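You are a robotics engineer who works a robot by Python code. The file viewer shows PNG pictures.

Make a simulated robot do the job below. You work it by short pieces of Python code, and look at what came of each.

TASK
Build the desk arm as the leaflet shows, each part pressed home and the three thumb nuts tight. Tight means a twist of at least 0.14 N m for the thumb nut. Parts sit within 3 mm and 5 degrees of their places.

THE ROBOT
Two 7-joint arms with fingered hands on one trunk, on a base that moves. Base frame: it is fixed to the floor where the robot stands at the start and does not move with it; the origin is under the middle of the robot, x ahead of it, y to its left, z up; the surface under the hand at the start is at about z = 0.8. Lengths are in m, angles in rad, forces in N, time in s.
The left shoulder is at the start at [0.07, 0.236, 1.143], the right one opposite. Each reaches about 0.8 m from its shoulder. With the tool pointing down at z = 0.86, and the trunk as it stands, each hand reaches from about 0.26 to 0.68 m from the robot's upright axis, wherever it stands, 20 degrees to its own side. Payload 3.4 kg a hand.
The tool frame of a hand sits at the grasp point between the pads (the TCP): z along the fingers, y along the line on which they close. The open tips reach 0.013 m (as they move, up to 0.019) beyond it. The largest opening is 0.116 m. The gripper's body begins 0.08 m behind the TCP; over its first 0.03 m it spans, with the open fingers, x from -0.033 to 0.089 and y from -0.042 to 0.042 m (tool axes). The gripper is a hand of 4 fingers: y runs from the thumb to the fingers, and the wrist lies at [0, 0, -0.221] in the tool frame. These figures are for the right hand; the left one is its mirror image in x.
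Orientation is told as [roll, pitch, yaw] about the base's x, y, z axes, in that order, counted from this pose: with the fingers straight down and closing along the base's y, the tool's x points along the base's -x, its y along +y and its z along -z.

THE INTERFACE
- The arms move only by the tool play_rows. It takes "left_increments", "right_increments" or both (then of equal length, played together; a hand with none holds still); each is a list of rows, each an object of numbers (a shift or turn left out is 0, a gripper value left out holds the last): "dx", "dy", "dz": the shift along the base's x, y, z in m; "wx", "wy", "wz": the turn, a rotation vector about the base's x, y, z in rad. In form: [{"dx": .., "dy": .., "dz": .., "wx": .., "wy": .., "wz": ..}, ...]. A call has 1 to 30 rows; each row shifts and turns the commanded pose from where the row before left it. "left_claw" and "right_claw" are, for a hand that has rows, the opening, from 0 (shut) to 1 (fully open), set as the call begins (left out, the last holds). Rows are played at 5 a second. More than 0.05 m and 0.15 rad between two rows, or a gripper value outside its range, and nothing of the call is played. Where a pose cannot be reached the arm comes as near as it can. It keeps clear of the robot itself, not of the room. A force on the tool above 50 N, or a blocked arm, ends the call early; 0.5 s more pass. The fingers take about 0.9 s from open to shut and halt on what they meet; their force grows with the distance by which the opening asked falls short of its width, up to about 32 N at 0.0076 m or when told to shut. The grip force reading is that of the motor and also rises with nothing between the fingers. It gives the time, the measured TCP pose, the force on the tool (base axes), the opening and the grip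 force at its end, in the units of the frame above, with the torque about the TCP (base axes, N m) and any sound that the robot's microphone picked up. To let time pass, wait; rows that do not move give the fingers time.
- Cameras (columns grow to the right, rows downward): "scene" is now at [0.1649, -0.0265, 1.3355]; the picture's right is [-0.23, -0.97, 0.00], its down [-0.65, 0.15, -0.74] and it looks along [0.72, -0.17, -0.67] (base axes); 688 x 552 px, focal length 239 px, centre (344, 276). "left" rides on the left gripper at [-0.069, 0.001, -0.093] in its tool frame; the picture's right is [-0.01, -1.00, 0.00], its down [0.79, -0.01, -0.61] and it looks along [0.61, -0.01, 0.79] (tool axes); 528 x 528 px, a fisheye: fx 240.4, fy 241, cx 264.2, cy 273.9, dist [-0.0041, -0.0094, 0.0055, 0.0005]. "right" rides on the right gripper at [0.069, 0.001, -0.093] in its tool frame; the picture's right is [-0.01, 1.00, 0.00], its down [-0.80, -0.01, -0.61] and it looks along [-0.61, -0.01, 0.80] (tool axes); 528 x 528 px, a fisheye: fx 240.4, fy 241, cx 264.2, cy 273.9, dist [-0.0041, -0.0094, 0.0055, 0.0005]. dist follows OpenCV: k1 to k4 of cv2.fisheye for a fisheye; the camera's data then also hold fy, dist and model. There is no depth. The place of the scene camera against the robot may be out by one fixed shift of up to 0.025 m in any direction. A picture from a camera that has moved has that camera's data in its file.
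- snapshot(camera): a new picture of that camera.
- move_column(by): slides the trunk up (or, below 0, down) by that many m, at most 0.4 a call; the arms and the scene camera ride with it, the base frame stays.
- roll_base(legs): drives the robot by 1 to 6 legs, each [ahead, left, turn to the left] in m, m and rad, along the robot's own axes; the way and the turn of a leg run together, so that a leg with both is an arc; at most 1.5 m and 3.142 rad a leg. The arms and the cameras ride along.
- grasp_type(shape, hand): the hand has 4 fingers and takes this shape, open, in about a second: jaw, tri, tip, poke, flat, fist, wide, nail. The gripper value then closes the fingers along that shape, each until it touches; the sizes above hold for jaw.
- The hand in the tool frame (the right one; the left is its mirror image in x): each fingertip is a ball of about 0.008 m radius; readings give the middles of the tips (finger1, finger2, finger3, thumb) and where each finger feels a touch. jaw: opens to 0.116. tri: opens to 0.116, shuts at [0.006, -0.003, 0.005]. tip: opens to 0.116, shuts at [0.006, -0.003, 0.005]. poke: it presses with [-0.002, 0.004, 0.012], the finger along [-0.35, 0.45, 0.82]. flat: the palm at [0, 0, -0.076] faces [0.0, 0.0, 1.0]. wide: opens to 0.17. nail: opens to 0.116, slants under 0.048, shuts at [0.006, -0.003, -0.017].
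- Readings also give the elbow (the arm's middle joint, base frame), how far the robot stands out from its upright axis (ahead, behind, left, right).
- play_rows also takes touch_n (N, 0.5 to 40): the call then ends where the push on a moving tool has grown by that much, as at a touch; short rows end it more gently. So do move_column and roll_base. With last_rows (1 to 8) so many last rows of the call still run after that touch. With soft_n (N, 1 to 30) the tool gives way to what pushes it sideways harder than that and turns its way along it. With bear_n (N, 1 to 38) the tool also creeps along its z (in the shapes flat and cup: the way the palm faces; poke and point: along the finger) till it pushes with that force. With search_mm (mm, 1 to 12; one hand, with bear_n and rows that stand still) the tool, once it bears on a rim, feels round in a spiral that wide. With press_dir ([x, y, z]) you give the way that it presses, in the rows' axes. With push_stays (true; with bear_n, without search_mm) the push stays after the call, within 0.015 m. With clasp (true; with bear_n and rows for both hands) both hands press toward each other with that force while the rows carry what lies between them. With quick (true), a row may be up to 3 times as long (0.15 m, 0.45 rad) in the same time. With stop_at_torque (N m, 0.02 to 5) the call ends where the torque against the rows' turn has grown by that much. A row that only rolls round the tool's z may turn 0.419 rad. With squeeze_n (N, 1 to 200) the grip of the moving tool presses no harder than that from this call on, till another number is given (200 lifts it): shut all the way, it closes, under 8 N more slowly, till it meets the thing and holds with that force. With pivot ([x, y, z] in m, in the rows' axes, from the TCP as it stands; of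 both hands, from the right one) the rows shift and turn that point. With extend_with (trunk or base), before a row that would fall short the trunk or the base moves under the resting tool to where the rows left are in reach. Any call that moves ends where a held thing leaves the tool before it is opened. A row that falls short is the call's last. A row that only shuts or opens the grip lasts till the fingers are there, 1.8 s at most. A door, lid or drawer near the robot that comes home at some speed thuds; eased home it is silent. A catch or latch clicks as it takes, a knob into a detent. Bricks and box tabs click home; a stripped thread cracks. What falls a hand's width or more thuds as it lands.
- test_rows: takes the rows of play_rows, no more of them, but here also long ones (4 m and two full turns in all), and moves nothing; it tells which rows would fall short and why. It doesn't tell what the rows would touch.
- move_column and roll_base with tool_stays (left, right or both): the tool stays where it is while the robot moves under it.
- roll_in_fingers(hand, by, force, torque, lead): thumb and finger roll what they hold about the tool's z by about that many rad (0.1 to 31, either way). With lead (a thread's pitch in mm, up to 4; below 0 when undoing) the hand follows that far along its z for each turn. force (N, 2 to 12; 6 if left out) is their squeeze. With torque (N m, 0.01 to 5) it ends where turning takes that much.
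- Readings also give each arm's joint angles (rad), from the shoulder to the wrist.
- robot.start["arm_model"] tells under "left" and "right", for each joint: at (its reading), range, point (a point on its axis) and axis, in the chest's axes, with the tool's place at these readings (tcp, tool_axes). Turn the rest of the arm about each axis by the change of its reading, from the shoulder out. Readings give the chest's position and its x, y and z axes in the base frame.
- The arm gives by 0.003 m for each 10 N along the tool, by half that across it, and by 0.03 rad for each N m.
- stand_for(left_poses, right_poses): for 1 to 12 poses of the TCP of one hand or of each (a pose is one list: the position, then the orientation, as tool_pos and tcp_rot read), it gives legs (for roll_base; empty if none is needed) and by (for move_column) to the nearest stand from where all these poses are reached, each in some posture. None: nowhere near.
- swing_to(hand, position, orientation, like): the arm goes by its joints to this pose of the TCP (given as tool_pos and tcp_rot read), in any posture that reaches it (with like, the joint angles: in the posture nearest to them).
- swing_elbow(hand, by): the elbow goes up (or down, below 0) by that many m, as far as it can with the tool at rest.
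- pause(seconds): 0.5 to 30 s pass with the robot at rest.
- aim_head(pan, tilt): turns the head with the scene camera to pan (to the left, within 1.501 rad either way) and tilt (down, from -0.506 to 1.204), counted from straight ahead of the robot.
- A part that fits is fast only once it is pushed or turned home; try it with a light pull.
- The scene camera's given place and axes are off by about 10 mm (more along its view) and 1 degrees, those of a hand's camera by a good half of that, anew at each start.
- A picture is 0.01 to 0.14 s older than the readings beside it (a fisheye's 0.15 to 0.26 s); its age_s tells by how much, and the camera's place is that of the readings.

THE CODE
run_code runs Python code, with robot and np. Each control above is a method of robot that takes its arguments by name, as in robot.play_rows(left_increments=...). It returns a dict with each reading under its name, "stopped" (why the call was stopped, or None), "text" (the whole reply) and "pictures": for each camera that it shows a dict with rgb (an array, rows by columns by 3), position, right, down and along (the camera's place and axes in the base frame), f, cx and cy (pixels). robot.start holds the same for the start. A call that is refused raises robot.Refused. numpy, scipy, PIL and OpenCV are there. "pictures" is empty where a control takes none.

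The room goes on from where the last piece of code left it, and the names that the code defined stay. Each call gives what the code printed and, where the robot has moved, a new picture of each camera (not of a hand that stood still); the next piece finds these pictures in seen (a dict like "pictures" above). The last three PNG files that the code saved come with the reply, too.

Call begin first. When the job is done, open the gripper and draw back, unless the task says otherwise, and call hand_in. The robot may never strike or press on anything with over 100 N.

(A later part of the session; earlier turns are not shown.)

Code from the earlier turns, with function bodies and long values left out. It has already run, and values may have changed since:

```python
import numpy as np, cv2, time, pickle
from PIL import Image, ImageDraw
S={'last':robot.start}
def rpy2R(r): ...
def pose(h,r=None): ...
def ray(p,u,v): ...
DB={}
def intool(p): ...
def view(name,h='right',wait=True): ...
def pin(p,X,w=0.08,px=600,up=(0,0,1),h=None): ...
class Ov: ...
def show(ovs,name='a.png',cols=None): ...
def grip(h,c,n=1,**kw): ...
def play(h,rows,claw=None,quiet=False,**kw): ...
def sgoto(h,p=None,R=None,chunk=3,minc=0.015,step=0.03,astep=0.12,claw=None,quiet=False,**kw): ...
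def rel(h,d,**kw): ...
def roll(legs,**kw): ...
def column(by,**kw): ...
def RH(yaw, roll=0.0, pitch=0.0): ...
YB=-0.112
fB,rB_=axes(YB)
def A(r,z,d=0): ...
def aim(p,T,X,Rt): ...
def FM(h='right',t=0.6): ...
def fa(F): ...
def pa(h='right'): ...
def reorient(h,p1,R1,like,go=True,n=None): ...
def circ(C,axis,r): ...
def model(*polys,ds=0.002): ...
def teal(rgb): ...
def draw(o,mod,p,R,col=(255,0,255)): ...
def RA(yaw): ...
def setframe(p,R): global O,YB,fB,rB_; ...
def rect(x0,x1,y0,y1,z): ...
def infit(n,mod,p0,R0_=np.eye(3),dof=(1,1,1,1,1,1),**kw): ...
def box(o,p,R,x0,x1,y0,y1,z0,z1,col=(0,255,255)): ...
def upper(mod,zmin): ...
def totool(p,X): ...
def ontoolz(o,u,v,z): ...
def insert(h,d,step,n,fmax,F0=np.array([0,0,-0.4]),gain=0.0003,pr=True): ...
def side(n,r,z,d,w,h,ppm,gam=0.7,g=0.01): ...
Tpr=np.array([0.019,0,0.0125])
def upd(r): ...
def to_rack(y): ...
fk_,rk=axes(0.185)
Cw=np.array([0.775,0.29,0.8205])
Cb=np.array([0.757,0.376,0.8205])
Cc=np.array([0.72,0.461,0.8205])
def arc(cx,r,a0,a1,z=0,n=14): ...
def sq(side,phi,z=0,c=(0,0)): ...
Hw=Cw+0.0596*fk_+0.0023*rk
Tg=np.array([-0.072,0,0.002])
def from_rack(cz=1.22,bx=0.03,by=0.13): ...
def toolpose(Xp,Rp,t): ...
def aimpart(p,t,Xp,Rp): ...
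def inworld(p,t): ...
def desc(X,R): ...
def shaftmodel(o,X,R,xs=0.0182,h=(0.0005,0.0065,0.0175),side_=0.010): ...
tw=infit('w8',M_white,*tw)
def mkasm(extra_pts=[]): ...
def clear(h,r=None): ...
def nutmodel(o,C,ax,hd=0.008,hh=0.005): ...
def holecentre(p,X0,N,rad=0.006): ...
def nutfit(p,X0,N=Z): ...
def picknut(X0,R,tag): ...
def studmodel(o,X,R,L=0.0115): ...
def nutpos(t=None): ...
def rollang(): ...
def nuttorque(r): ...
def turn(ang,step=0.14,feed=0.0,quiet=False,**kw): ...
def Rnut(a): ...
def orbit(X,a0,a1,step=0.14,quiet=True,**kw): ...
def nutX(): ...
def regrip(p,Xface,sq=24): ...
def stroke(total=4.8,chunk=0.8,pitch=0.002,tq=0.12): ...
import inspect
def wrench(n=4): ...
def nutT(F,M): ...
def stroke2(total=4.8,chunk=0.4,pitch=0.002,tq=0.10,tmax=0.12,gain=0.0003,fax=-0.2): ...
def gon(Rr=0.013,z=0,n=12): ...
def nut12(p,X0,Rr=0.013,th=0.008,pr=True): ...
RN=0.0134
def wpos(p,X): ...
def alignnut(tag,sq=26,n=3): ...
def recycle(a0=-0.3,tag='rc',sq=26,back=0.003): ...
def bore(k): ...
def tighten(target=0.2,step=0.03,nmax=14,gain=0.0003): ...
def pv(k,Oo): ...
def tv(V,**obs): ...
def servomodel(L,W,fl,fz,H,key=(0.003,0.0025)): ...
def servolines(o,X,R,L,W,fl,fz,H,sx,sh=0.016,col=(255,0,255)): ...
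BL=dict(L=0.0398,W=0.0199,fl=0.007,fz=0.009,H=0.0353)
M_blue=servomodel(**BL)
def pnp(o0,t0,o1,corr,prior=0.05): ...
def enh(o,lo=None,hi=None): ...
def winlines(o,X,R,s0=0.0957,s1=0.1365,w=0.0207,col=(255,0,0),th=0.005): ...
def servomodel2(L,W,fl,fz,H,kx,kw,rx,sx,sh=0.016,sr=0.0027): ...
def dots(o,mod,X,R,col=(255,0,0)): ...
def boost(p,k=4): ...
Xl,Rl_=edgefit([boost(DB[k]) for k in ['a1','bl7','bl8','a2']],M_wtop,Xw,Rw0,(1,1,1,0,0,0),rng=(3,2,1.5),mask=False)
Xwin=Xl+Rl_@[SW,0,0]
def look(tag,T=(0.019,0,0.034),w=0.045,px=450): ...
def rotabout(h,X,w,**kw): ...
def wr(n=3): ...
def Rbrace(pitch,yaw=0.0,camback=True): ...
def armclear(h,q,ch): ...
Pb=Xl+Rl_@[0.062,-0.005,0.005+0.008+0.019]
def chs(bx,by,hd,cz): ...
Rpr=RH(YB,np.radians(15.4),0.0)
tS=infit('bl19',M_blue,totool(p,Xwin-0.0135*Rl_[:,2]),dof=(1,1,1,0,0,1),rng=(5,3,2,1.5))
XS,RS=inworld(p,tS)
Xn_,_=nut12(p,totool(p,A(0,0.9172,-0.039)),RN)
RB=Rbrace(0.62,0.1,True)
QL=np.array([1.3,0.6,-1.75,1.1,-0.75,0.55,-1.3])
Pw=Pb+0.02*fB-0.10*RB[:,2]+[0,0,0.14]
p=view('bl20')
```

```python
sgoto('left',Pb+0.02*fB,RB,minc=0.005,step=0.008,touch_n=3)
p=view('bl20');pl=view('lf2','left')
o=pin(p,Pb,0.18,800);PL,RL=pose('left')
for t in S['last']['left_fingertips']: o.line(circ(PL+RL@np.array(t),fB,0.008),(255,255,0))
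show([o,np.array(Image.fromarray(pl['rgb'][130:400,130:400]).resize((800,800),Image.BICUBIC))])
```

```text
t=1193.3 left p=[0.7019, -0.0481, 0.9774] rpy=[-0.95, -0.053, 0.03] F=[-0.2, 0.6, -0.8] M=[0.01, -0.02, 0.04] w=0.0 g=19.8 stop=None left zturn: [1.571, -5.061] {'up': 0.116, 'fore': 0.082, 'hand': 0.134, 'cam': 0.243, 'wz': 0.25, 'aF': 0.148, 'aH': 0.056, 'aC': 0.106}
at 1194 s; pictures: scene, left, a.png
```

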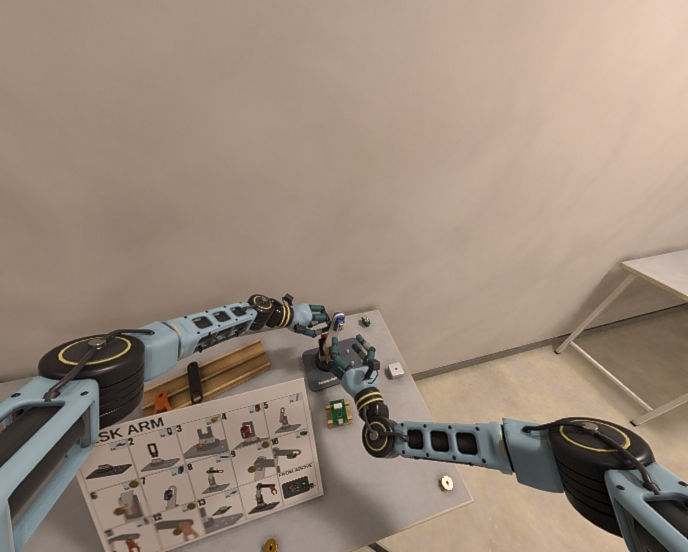

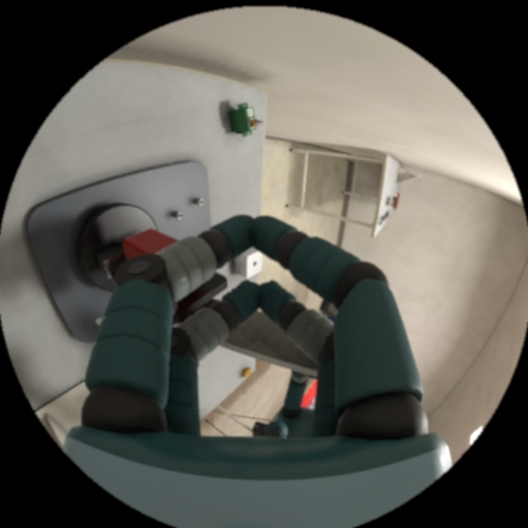

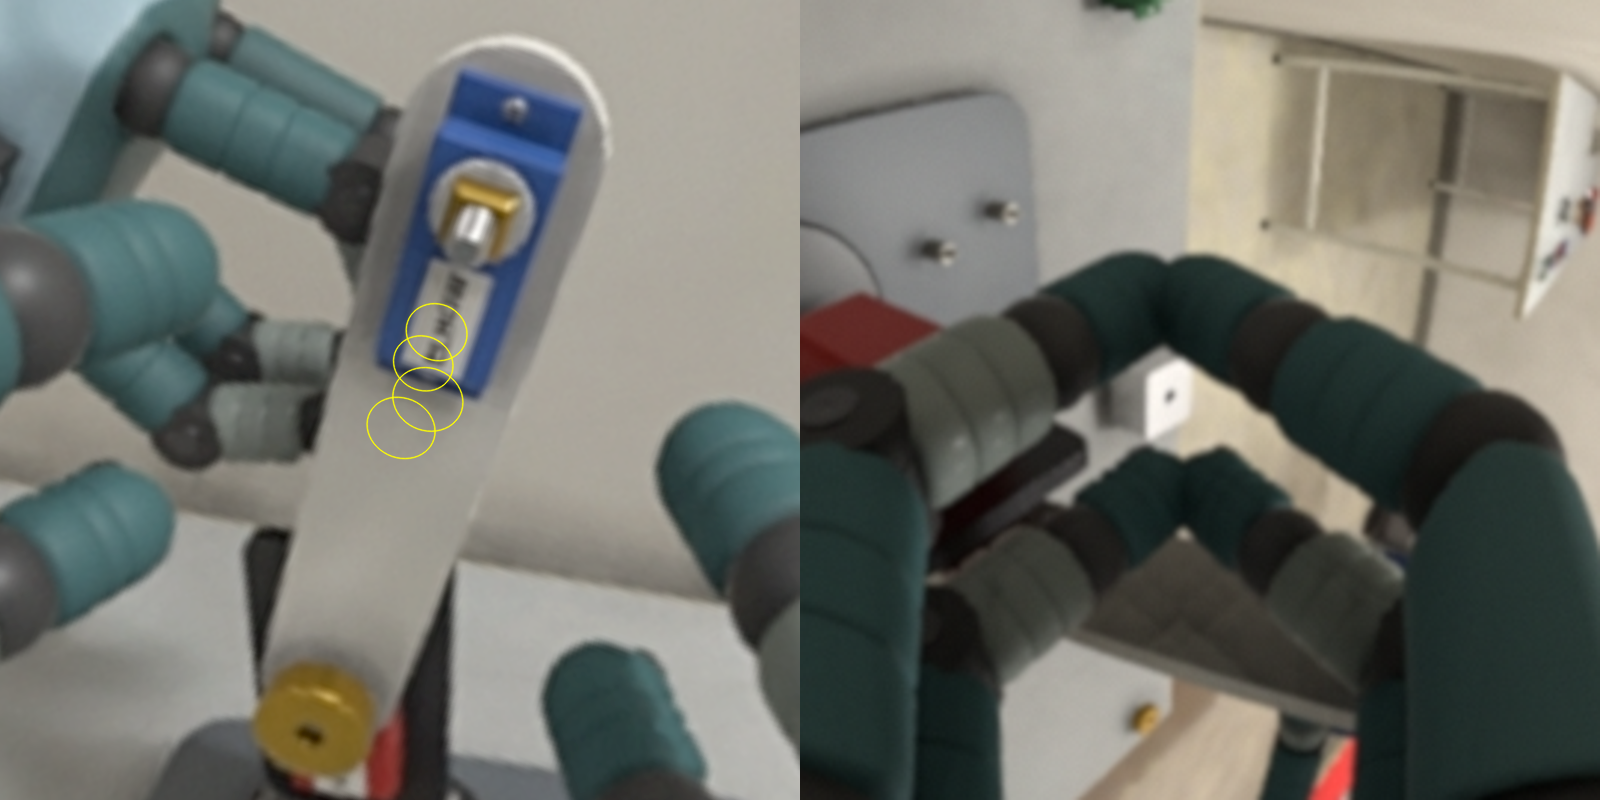

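```python
q=intool(DB['nn17'])
for uv in [(232,307),(288,305),(168,343),(341,341),(182,440),(330,440)]:
    o_,d_=ray(q,*uv);print(uv,np.round((o_+d_*(-0.019-o_[0])/d_[0])*1000,1))
def fingers(P,R,chain):
    out=[]
    for x in (-0.019,0.019):
        for s in (-1,1):
            for (y0,z0,r0),(y1,z1,r1) in zip(chain[:-1],chain[1:]):
                for t in np.linspace(0,1,8): out.append(np.r_[P+R@[x,s*(y0+(y1-y0)*t),z0+(z1-z0)*t],r0+(r1-r0)*t])
    return np.array(out)
def boxd(S_,X,R,lo,hi):
    m=(S_[:,:3]-X)@R;d=np.linalg.norm(np.maximum(np.maximum(np.array(lo)-m,m-np.array(hi)),0),axis=1)-S_[:,3];i=d.argmin();return round(d[i]*1000,1),np.round(m[i]*1000).astype(int).tolist()
CH=[(0.005,0.004,0.008),(0.019,-0.011,0.0085),(0.048,-0.040,0.011),(0.033,-0.085,0.012)]
Rv=RH(YB)
for pit in [0.62,0.5,0.4]:
  for s0,y0 in [(0.062,-0.005),(0.062,-0.012),(0.07,-0.012),(0.055,-0.01)]:
    R_=Rbrace(pit,0.1);P_=Xl+Rl_@[s0,y0,0.005+0.008]-R_@[0.019,0,0.004];S_=fingers(P_,R_,CH)
    print(pit,s0,y0,'servo',boxd(S_,Xl,Rl_,[0.0957,-0.0102,0],[0.14,0.0102,0.026]),'post',boxd(S_,A(0,0.85,-0.011),Rv,[0,-0.026,0],[0.10,0.026,0.009]),'link',boxd(S_,Xl,Rl_,[0,-0.017,0],[0.14,0.017,0.005]))
```

```text
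(232, 307) [-19.  -12.1  -6.3]
(288, 305) [-19.   16.1  -5.1]
(168, 343) [-19.  -39.9 -30.3]
(341, 341) [-19.   38.6 -29. ]
(182, 440) [-19.  -25.1 -73.7]
(330, 440) [-19.   26.3 -73.2]
0.62 0.062 -0.005 servo (np.float64(-2.1), [96, -17, 12]) post (np.float64(10.4), [118, -30, -7]) link (np.float64(-2.3), [101, -20, 12])
0.62 0.062 -0.012 servo (np.float64(4.0), [90, -22, 12]) post (np.float64(13.5), [121, -31, -7]) link (np.float64(-0.9), [82, -18, 12])
0.62 0.07 -0.012 servo (np.float64(1.1), [90, -18, 12]) post (np.float64(20.5), [128, -35, -7]) link (np.float64(-0.9), [90, -18, 12])
0.62 0.055 -0.01 servo (np.float64(4.8), [89, -22, 12]) post (np.float64(6.8), [114, -31, -6]) link (np.float64(-1.2), [83, -20, 12])
0.5 0.062 -0.005 servo (np.float64(1.6), [89, -18, 12]) post (np.float64(5.9), [113, -29, -7]) link (np.float64(-1.8), [89, -18, 12])
0.5 0.062 -0.012 servo (np.float64(7.6), [89, -25, 12]) post (np.float64(9.4), [117, -30, -7]) link (np.float64(-0.7), [77, -17, 13])
0.5 0.07 -0.012 servo (np.float64(3.6), [90, -21, 12]) post (np.float64(15.7), [123, -33, -7]) link (np.float64(-0.7), [85, -17, 13])
0.5 0.055 -0.01 servo (np.float64(9.1), [87, -26, 12]) post (np.float64(3.1), [110, -30, -7]) link (np.float64(-0.9), [75, -19, 12])
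0.4 0.062 -0.005 servo (np.float64(4.6), [87, -21, 12]) post (np.float64(2.5), [107, -32, -8]) link (np.float64(-1.7), [49, -18, 12])
0.4 0.062 -0.012 servo (np.float64(10.6), [83, -24, 12]) post (np.float64(6.0), [112, -34, -7]) link (np.float64(-0.7), [54, -17, 12])
0.4 0.07 -0.012 servo (np.float64(5.7), [86, -21, 12]) post (np.float64(11.8), [119, -32, -7]) link (np.float64(-0.7), [62, -17, 12])
0.4 0.055 -0.01 servo (np.float64(12.7), [85, -29, 12]) post (np.float64(0.3), [106, -28, -7]) link (np.float64(-1.0), [45, -18, 12])
at 1194 s; pictures: none, as the robot has not moved
```

```python
CH=[(0.005,0.004,0.008),(0.014,-0.006,0.008),(0.039,-0.030,0.0105),(0.026,-0.073,0.012)]
for pit,s0,y0 in [(0.62,0.062,-0.005),(0.5,0.064,-0.011),(0.5,0.064,-0.008)]:
    R_=Rbrace(pit,0.08);P_=Xl+Rl_@[s0,y0,0.005+0.008]-R_@[0.019,0,0.004];S_=fingers(P_,R_,CH)
    print(pit,s0,y0,'servo',boxd(S_,Xl,Rl_,[0.0957,-0.0102,0],[0.14,0.0102,0.026]),'post',boxd(S_,A(0,0.85,-0.011),Rv,[0,-0.026,0],[0.10,0.026,0.009]),'link',boxd(S_,Xl,Rl_,[0,-0.017,0],[0.14,0.017,0.005]))
RB=Rbrace(0.5,0.08);Pb=Xl+Rl_@[0.064,-0.009,0.013]-RB@[0.019,0,0.004]
sgoto('left',Pb+0.02*fB,RB,minc=0.005,step=0.006,astep=0.04,touch_n=3)
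FL0=FM('left',1.0);print(FL0)
sgoto('left',Pb+0.010*fB,RB,minc=0.005,step=0.003,touch_n=1.5,quiet=True)
r=insert('left',-fB,0.0015,12,1.2,F0=FL0)
print(r.get('left_touch'),desc(Pb,RB))
p=view('bl21');show([pin(p,Pb,0.18,800)])
```

```text
0.62 0.062 -0.005 servo (np.float64(-2.7), [92, -15, 12]) post (np.float64(9.6), [118, -30, -6]) link (np.float64(-2.2), [101, -19, 12])
0.5 0.064 -0.011 servo (np.float64(5.6), [88, -23, 12]) post (np.float64(9.6), [116, -34, -7]) link (np.float64(-0.5), [56, -17, 13])
0.5 0.064 -0.008 servo (np.float64(3.1), [88, -20, 12]) post (np.float64(8.0), [116, -31, -7]) link (np.float64(-0.9), [88, -20, 12])
t=1196.2 left p=[0.7031, -0.0392, 0.9837] rpy=[-1.071, -0.036, 0.028] F=[-0.6, 0.2, -1.4] M=[0.01, -0.01, 0.0] w=0.0 g=19.8 stop=None left zturn: [1.396, -5.236] {'up': 0.101, 'fore': 0.065, 'hand': 0.134, 'cam': 0.245, 'wz': 0.234, 'aF': 0.167, 'aH': 0.069, 'aC': 0.11}
[-0.05  0.06 -0.1 ]
0 [0.0018 0.0114 0.9835] [0.4 0.  0.2] [0.0, -0.04, 0.03]  
1 [0.0024 0.0095 0.9845] [-0.5  0.   0.3] [0.02, -0.01, 0.02]  
2 [0.0025 0.0083 0.984 ] [-0.  -0.  -0.5] [0.0, -0.01, 0.02]  
3 [0.0024 0.0068 0.9837] [-0.1 -0.  -0.1] [0.0, 0.01, 0.01]  
4 [0.0027 0.0061 0.9841] [0.3 0.2 0.4] [0.0, 0.01, 0.01]  
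5 [0.002  0.0044 0.9835] [0.2 1.2 0.2] [0.0, -0.01, 0.01]  
[None, None, [0.0254, -0.0176, -0.0086], None] r=2.4 d=3.0 z=983.4 roll=118.73 pitch_up=85.98 yaw_left=0.00
at 1205 s; pictures: scene, left, a.png
```

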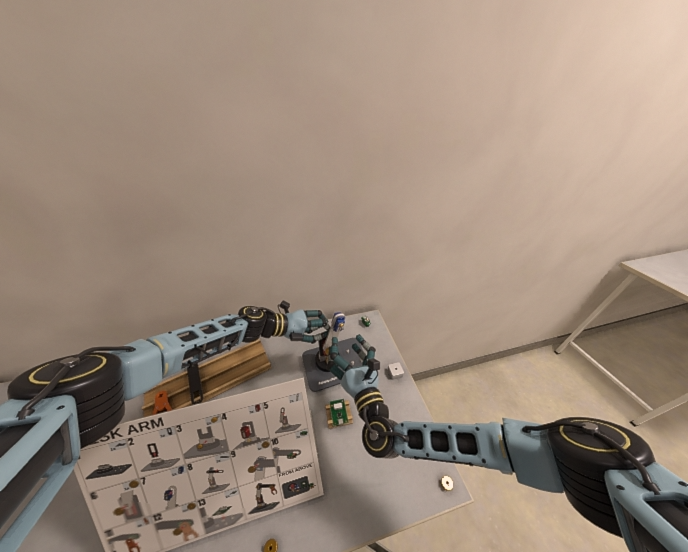

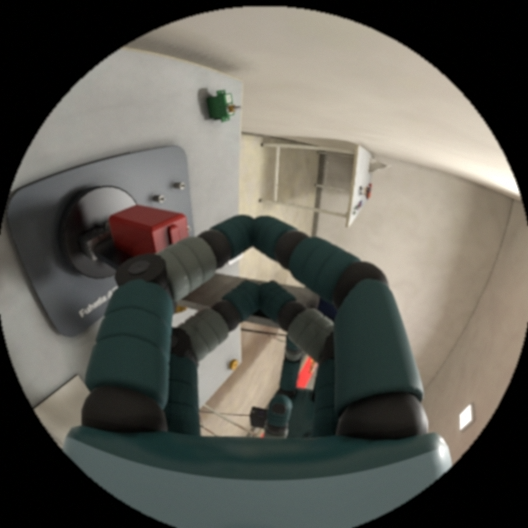

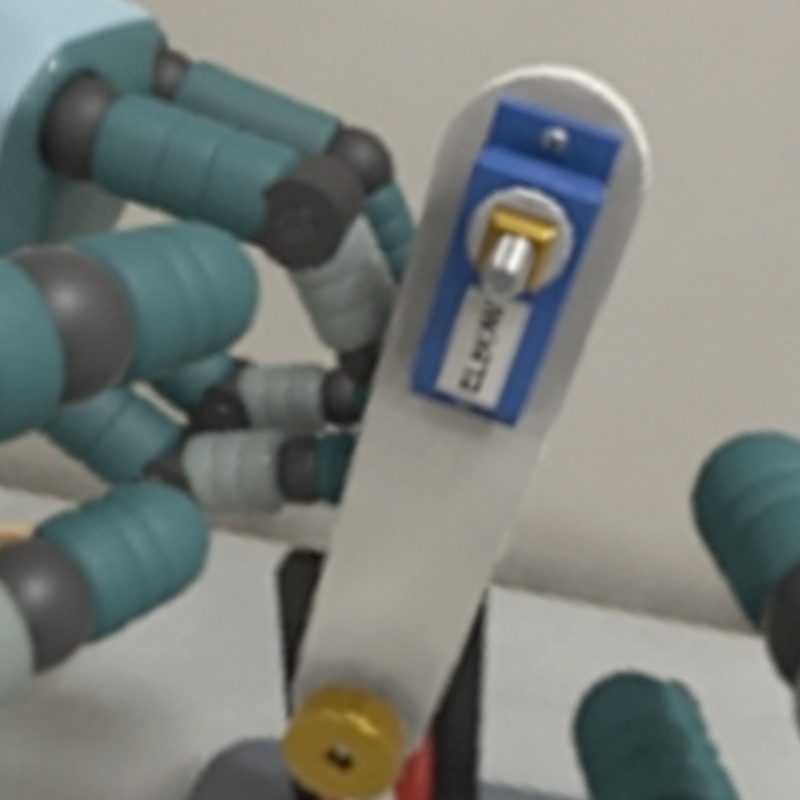

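```python
rel('left',0.0015*fB,quiet=True);rel('left',0.003*Rl_[:,1],quiet=True,touch_n=2);r=insert('left',-fB,0.0008,4,0.8,F0=FL0);print(r.get('left_touch'))
tS=infit('bl21',M_blue,totool(p,XS-0.004*fB),dof=(1,1,1,0,0,1),rng=(5,3,2,1.5));XS,RS=inworld(p,tS);print(desc(XS,RS))
grip('right',0.0,n=5,squeeze_n=26,quiet=True)
Xp=XS+RS@[-0.0065,0,0]
P1,R1=aim(p,Tpr,Xp-0.012*fB,Rpr)
sgoto('right',P1,R1,step=0.008,touch_n=2)
p=view('bl22');print(S['last']['right_fingertips']);show([look('bl22',(0.019,0,0.02),0.09,700)])
```

```text
0 [0.0047 0.0034 0.9847] [-0.   0.8  0. ] [0.01, -0.01, -0.02]  
[None, None, [0.0271, -0.0171, -0.0098], None]
fit dx [ 0.04  1.64 -1.8 ] mm rot [ 0.    0.   -0.66] deg n 101 / 103 med px 0.16
  in tool [13.5 -2.2 52.2] [ 0.    0.   -0.66]
r=30.4 d=-43.2 z=1027.5 roll=14.97 pitch_up=-0.08 yaw_left=0.02
t=1212.1 right p=[0.6124, -0.0581, 1.0028] rpy=[-1.571, 1.299, 1.536] F=[0.4, 0.3, 0.3] M=[0.0, 0.04, 0.04] w=0.0 g=26.1 stop=None left_touch: [-, -, [0.0273, -0.0167, -0.0101], -] | right zturn: [5.411, -1.047] {'up': 0.35, 'fore': 0.079, 'hand': 0.063, 'cam': 0.107, 'wz': 0.147, 'aF': 0.183, 'aH': 0.077, 'aC': 0.084}
[[0.0194, 0.0067, 0.0041], [-0.0192, 0.0049, 0.0042], [-0.0195, -0.0053, 0.0037], [0.0189, -0.0033, 0.004]]
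at 1213 s; pictures: scene, right, a.png
```

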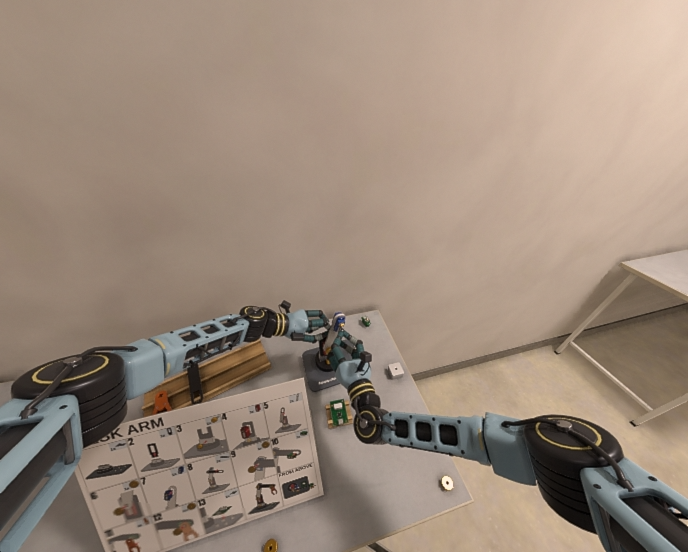

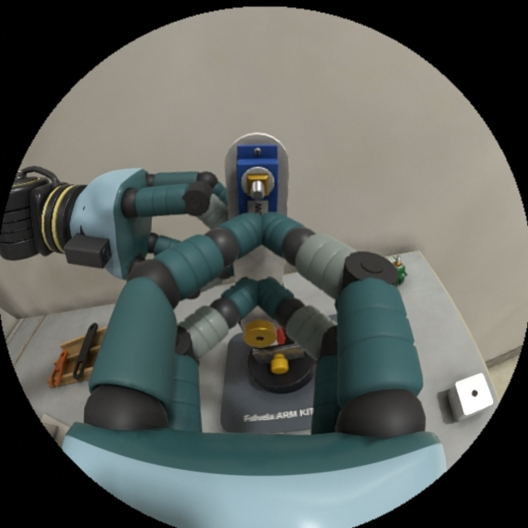

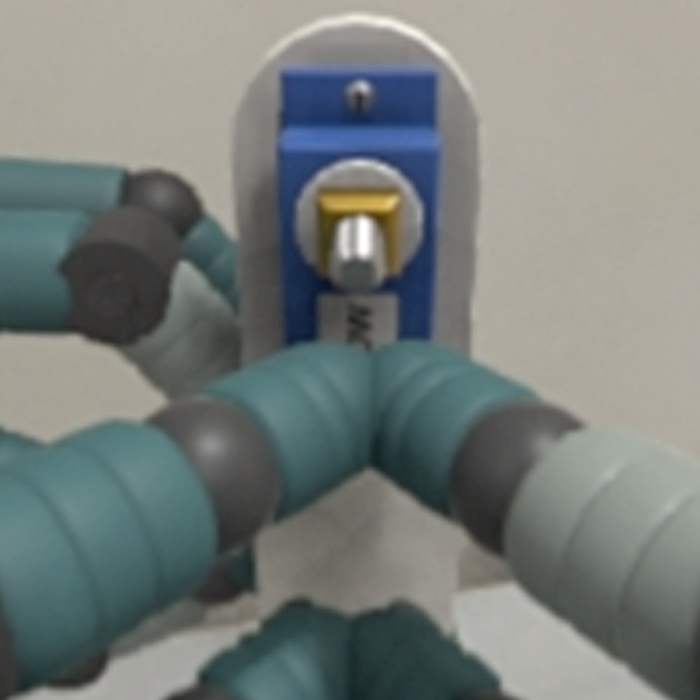

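```python
def press(d,step,n,fmax,F0,h='right',o='left',gain=0.0002):
    d=np.asarray(d,float);lat=np.zeros(3)
    for i in range(n):
        r=play(h,[dict(zip(['dx','dy','dz'],map(float,d*step+lat)))]+[{}]*3,quiet=True)
        F=np.array(r.get(h+'_mean force',r[h+'_wrist_force']))-F0
        Fl=F-(F@d)*d;lat=np.clip(gain*np.sign(Fl)*np.maximum(np.abs(Fl)-0.7,0),-0.0005,0.0005)
        print(i,pa(h),fa(F),'|',pa(o),fa(np.array(r.get(o+'_mean force',r[o+'_wrist_force']))),r['stopped'] or '')
        if 'heard' in r['text'] or -F@d>fmax or r['stopped']: break
    return r
rel('right',-0.0014*Rpr[:,1],quiet=True)
F0=FM(t=1.0)
r=rel('right',0.008*fB,step=0.002,touch_n=1.5)
r=press(fB,0.001,20,12,F0)
print(r.get('left_touch'),r.get('right_touch'))
```

```text
t=1215.8 right p=[0.6192, -0.0571, 1.0036] rpy=[-1.569, 1.299, 1.54] F=[0.3, 0.5, 0.5] M=[0.0, 0.02, -0.01] w=0.0 g=26.0 stop=None left_touch: [-, -, [0.0271, -0.0169, -0.0107], -] | right zturn: [5.236, -1.047]
0 [ 0.0211 -0.0582  1.0035] [ 0.2 -0.1 -0.1] | [0.0046 0.0031 0.9846] [0.  0.8 0.2] 
1 [ 0.0216 -0.0556  1.0036] [ 0.3 -0.1 -0.2] | [0.0046 0.0032 0.9846] [0.2 1.4 0. ] 
2 [ 0.0218 -0.0554  1.0036] [-0.2 -0.3  0. ] | [0.0046 0.0032 0.9846] [0.1 1.1 0. ] 
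3 [ 0.0217 -0.0553  1.0032] [ 0.7 -1.4  0. ] | [0.0045 0.0033 0.9847] [-0.4  1.9  0.1] 
4 [ 0.0213 -0.0543  1.0051] [ 0.  -2.5 -0.3] | [0.0046 0.0035 0.9847] [-0.3  2.8  0. ] 
5 [ 0.0212 -0.054   1.0032] [ 0.4 -3.1 -0.2] | [0.0045 0.0038 0.9848] [-0.1  3.4  0.2] 
6 [ 0.0227 -0.0528  1.0028] [ 0.3 -3.9  0.2] | [0.0049 0.0055 0.9844] [0.2 4.4 0.2] 
7 [ 0.0228 -0.0523  1.0027] [ 0.2 -4.6  0.8] | [0.0048 0.0057 0.9845] [-0.3  5.3  0.4] 
8 [ 0.0208 -0.0508  1.0024] [ 0.9 -6.   1.3] | [0.0039 0.0066 0.9845] [-0.6  7.   0.3] 
9 [ 0.0208 -0.0505  1.0041] [ 0.8 -6.9  1.9] | [0.0038 0.0071 0.9845] [-0.5  7.7  0.3] 
10 [ 0.0208 -0.0502  1.0041] [ 0.6 -7.1  0.8] | [0.0045 0.0072 0.9841] [-0.5  8.2  0.2] 
>>> t 1226.6 heard: snap
11 [ 0.0223 -0.049   1.0034] [ 0.5 -8.7  1.7] | [0.0044 0.0075 0.9839] [0.3 9.9 0.2] 
[None, None, [0.0252, -0.0164, -0.0106], None] None
at 1227 s; pictures: scene, right
```

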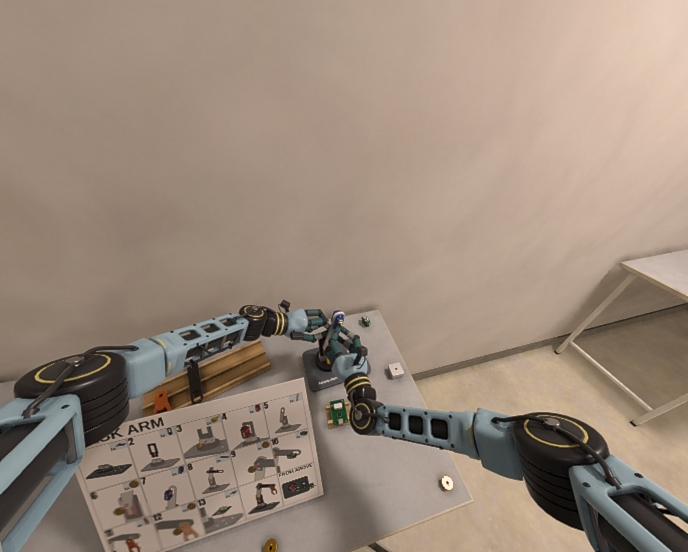

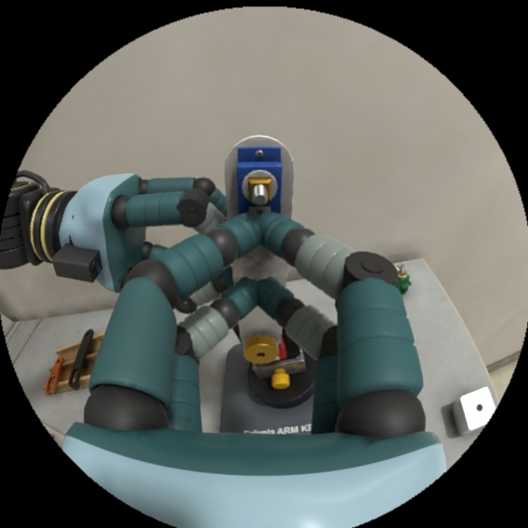

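```python
r=press(fB,0.001,1,12,F0)
rel('right',-0.014*fB,step=0.002,quiet=True);rel('right',-0.04*fB,step=0.01,quiet=True)
sgoto('left',Pb+0.012*fB,RB,minc=0.005,step=0.004,quiet=True)
sgoto('left',Pb+0.012*fB-0.08*RB[:,2],RB,minc=0.005,step=0.015,quiet=True)
sgoto('left',Pw,RB,minc=0.02)
grip('right',0.45,n=3,quiet=True)
view('bl23')
sgoto('right',A(0.09,1.02,-0.10),RH(YB,0.9),quiet=True)
sgoto('right',A(0.125,1.01,-0.06),RH(YB,np.radians(105)),quiet=True,claw=0.3)
sgoto('right',A(0.125,1.01,0.0),RH(YB,np.radians(105)),minc=0.0)
p=view('bl24')
show([pin(DB[k],Xwin,0.09,700,up=Rl_[:,0]) for k in ['bl18','bl24']])
```

```text
0 [ 0.0219 -0.0485  1.0034] [  1.6 -10.5   4.1] | [0.0041 0.0077 0.984 ] [-0.1 12.1  0.3] 
t=1236.4 left p=[0.6967, 0.0334, 1.1774] rpy=[-1.069, -0.035, 0.023] F=[0.7, 0.2, 0.1] M=[-0.01, -0.02, -0.01] w=0.0 g=19.5 stop=None left zturn: [1.92, -4.712] {'up': 0.219, 'fore': 0.204, 'hand': 0.18, 'cam': 0.272, 'wz': 0.428, 'aF': 0.312, 'aH': 0.209, 'aC': 0.24}
t=1245.3 right p=[0.676, -0.1609, 1.0089] rpy=[-1.572, -0.259, 1.536] F=[-0.3, -0.7, 0.6] M=[-0.05, -0.01, -0.01] w=0.0344 g=0.1 stop=None right zturn: [3.316, -2.793] {'up': 0.347, 'fore': 0.164, 'hand': 0.164, 'cam': 0.277, 'wz': 0.153, 'aF': 0.141, 'aH': 0.065, 'aC': 0.138}
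at 1246 s; pictures: scene, right, left, a.png
```

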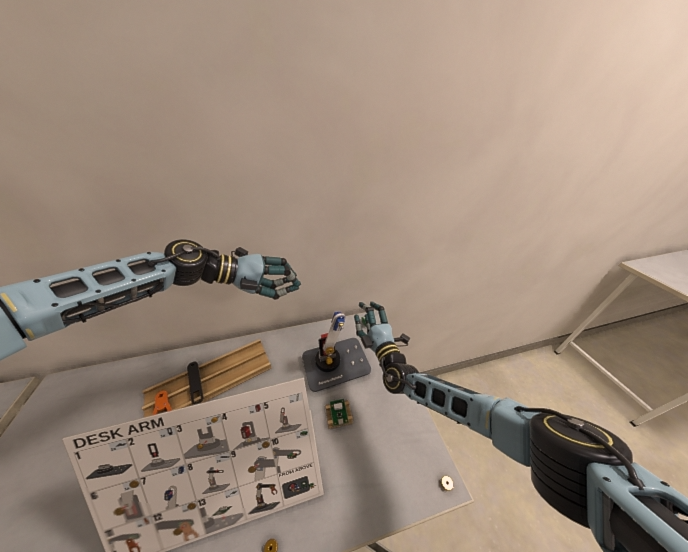

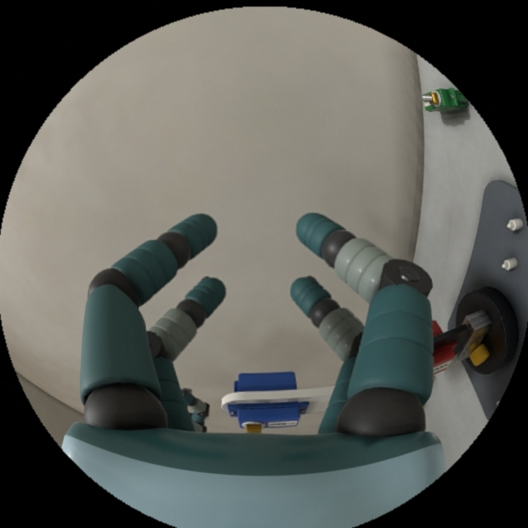

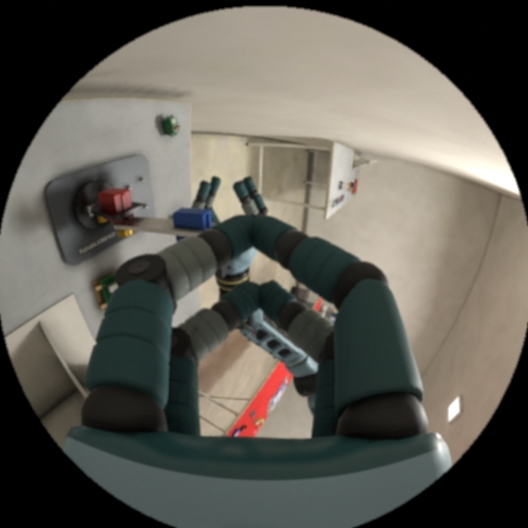

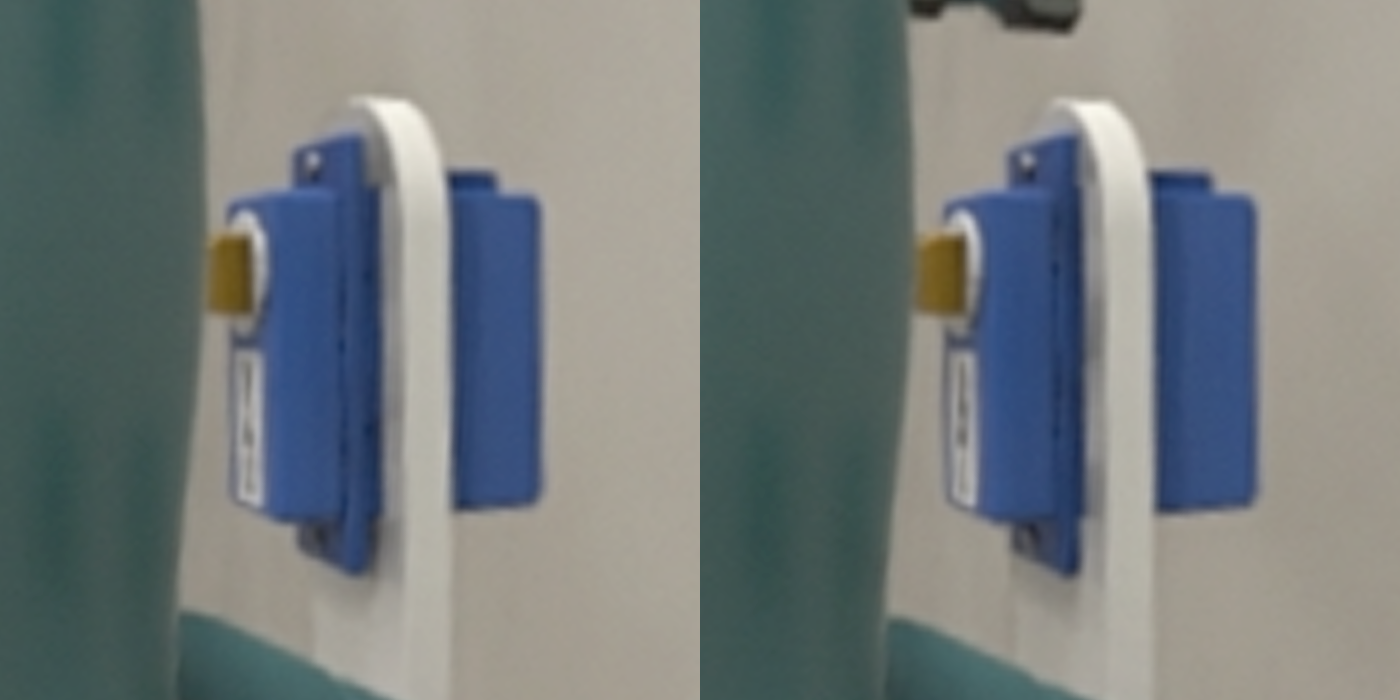

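```python
print(tw,Tg,Hw,Cw,Cb,Cc,rk,fk_)
for k in ['m1','m2','m3','m4','m5','m6','w1','w2','w3','w4','w5','w8']: print(k,np.round(DB[k]['tp'],4),np.round(DB[k]['tR'][:,0],2))
show([np.array(Image.fromarray(DB[k]['rgb']).resize((440,440),Image.BICUBIC)) for k in ['m1','m2','m3','m4','m5','m6','w1','w2','w3','w4','w6','w8']],cols=4)
```

```text
(array([-0.0717,  0.0009, -0.0011]), array([[ 0.9999,  0.0008, -0.0143],
       [-0.0011,  0.9999, -0.0168],
       [ 0.0143,  0.0168,  0.9998]])) [-0.072  0.     0.002] [0.834  0.2987 0.8205] [0.775  0.29   0.8205] [0.757  0.376  0.8205] [0.72   0.461  0.8205] [ 0.1839 -0.9829  0.    ] [0.9829 0.1839 0.    ]
m1 [0.7192 0.4515 0.8852] [-0.98 -0.18  0.  ]
m2 [0.776  0.4606 0.8914] [-0.98 -0.18  0.  ]
m3 [0.8007 0.3854 0.8895] [-0.98 -0.18  0.  ]
m4 [0.74   0.3703 0.884 ] [-0.98 -0.18  0.  ]
m5 [0.8055 0.2996 0.8896] [-0.98 -0.18  0.  ]
m6 [0.7632 0.2872 0.88  ] [-0.98 -0.19 -0.  ]
w1 [0.7638 0.2858 0.8364] [-0.98 -0.18  0.  ]
w2 [0.7636 0.2865 0.8215] [-0.98 -0.2  -0.  ]
w3 [0.744  0.2873 0.9284] [-0.98 -0.2  -0.  ]
w4 [ 0.6798 -0.0556  1.0188] [-0.02 -0.27  0.96]
w5 [ 0.6851 -0.0962  0.9885] [ 0.03 -0.28  0.96]
w8 [ 0.7156 -0.0573  0.9867] [ 0.03 -0.27  0.96]
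at 1246 s; pictures: a.png
```

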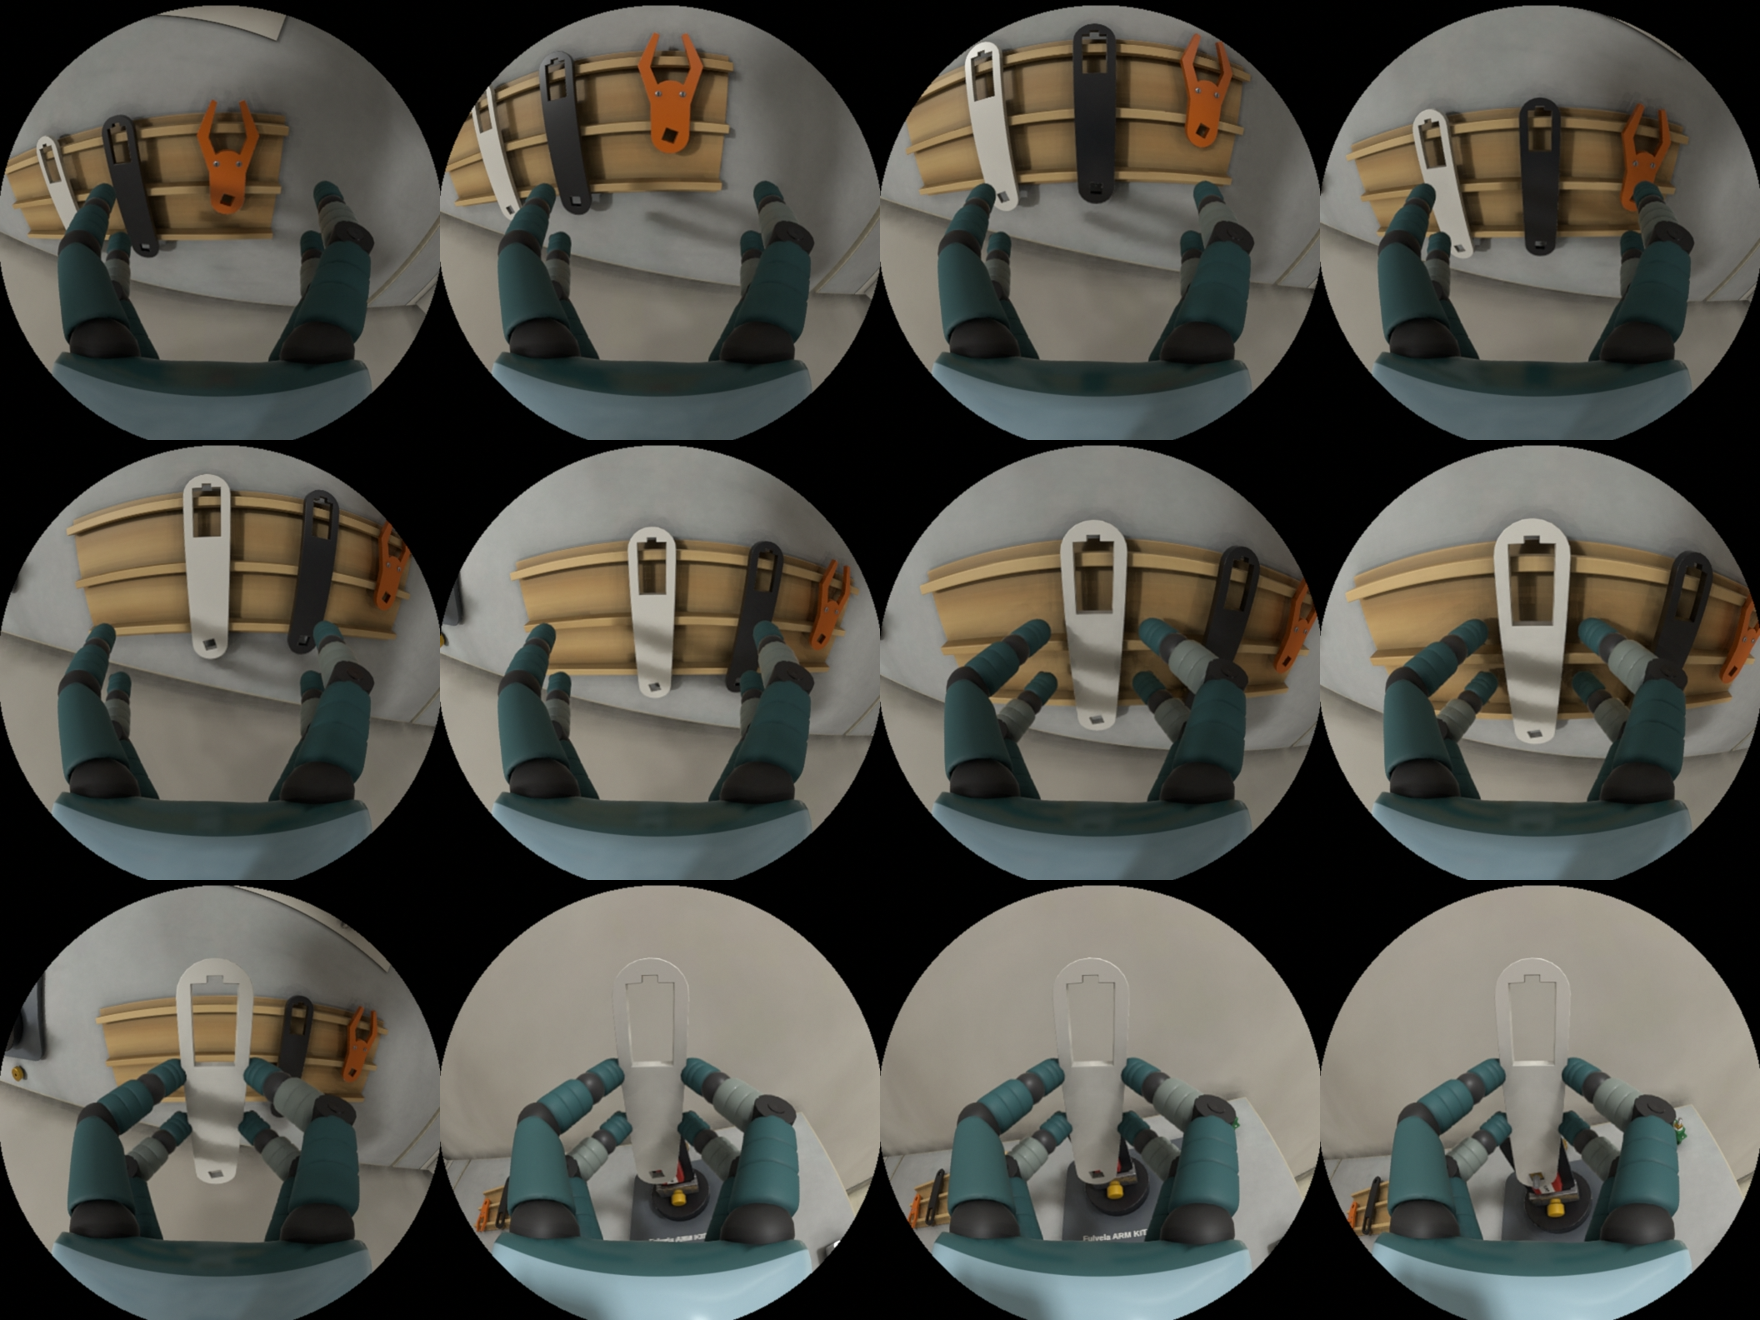

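```python
Rk=rpy2R([0,0,0.185])
Hb=Cb+0.0565*fk_
def partview(k,X,R,c,w,h,ppm,gam=0.6,g=0.01):
    o=Ov(DB[k],X+R@np.array(c,float),R[:,1],-R[:,0],w,h,ppm,gam);return o.grid(g) if g else o
def linkmodel(r0,r1,L,s0,s1,w,nw,nd,side,ph,ds=0.002):
    out=arc(0,r0,np.pi/2,3*np.pi/2)+arc(L,r1,-np.pi/2,np.pi/2)+[[0,r0,0]]
    win=[[s0,-w/2,0],[s1,-w/2,0],[s1,-nw/2,0],[s1+nd,-nw/2,0],[s1+nd,nw/2,0],[s1,nw/2,0],[s1,w/2,0],[s0,w/2,0],[s0,-w/2,0]]
    return [out,win,sq(side,ph)]
PB=linkmodel(0.0157,0.0157,0.1255,0.098,0.131,0.018,0.0065,0.003,0.0105,np.radians(5))
def polys(o,PL,X,R,col=(255,0,255)):
    for P in PL: o.line(X+np.array(P,float)@R.T,col)
    return o
show([partview('m3',Hb,Rk,(0.063,0,0),0.05,0.17,6500,0.45),polys(partview('m3',Hb,Rk,(0.063,0,0),0.05,0.17,6500,0.45,0),PB,Hb,Rk),partview('m4',Hb,Rk,(0.063,0,0),0.05,0.17,6500,0.45),partview('m3',Hb,Rk,(0,0,0),0.04,0.04,20000,0.4,0.005)])
```

```text
at 1246 s; pictures: none, as the robot has not moved
```

```python
show([np.hstack([partview('m3',Hb,Rk,(0.063,0,0),0.05,0.17,6500,0.45).im,polys(partview('m3',Hb,Rk,(0.063,0,0),0.05,0.17,6500,0.45,0),PB,Hb,Rk).im,partview('m4',Hb,Rk,(0.063,0,0),0.05,0.17,6500,0.45).im]),partview('m3',Hb,Rk,(0,0,0),0.04,0.04,20000,0.4,0.005)])
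```

```text
at 1246 s; pictures: a.png
```

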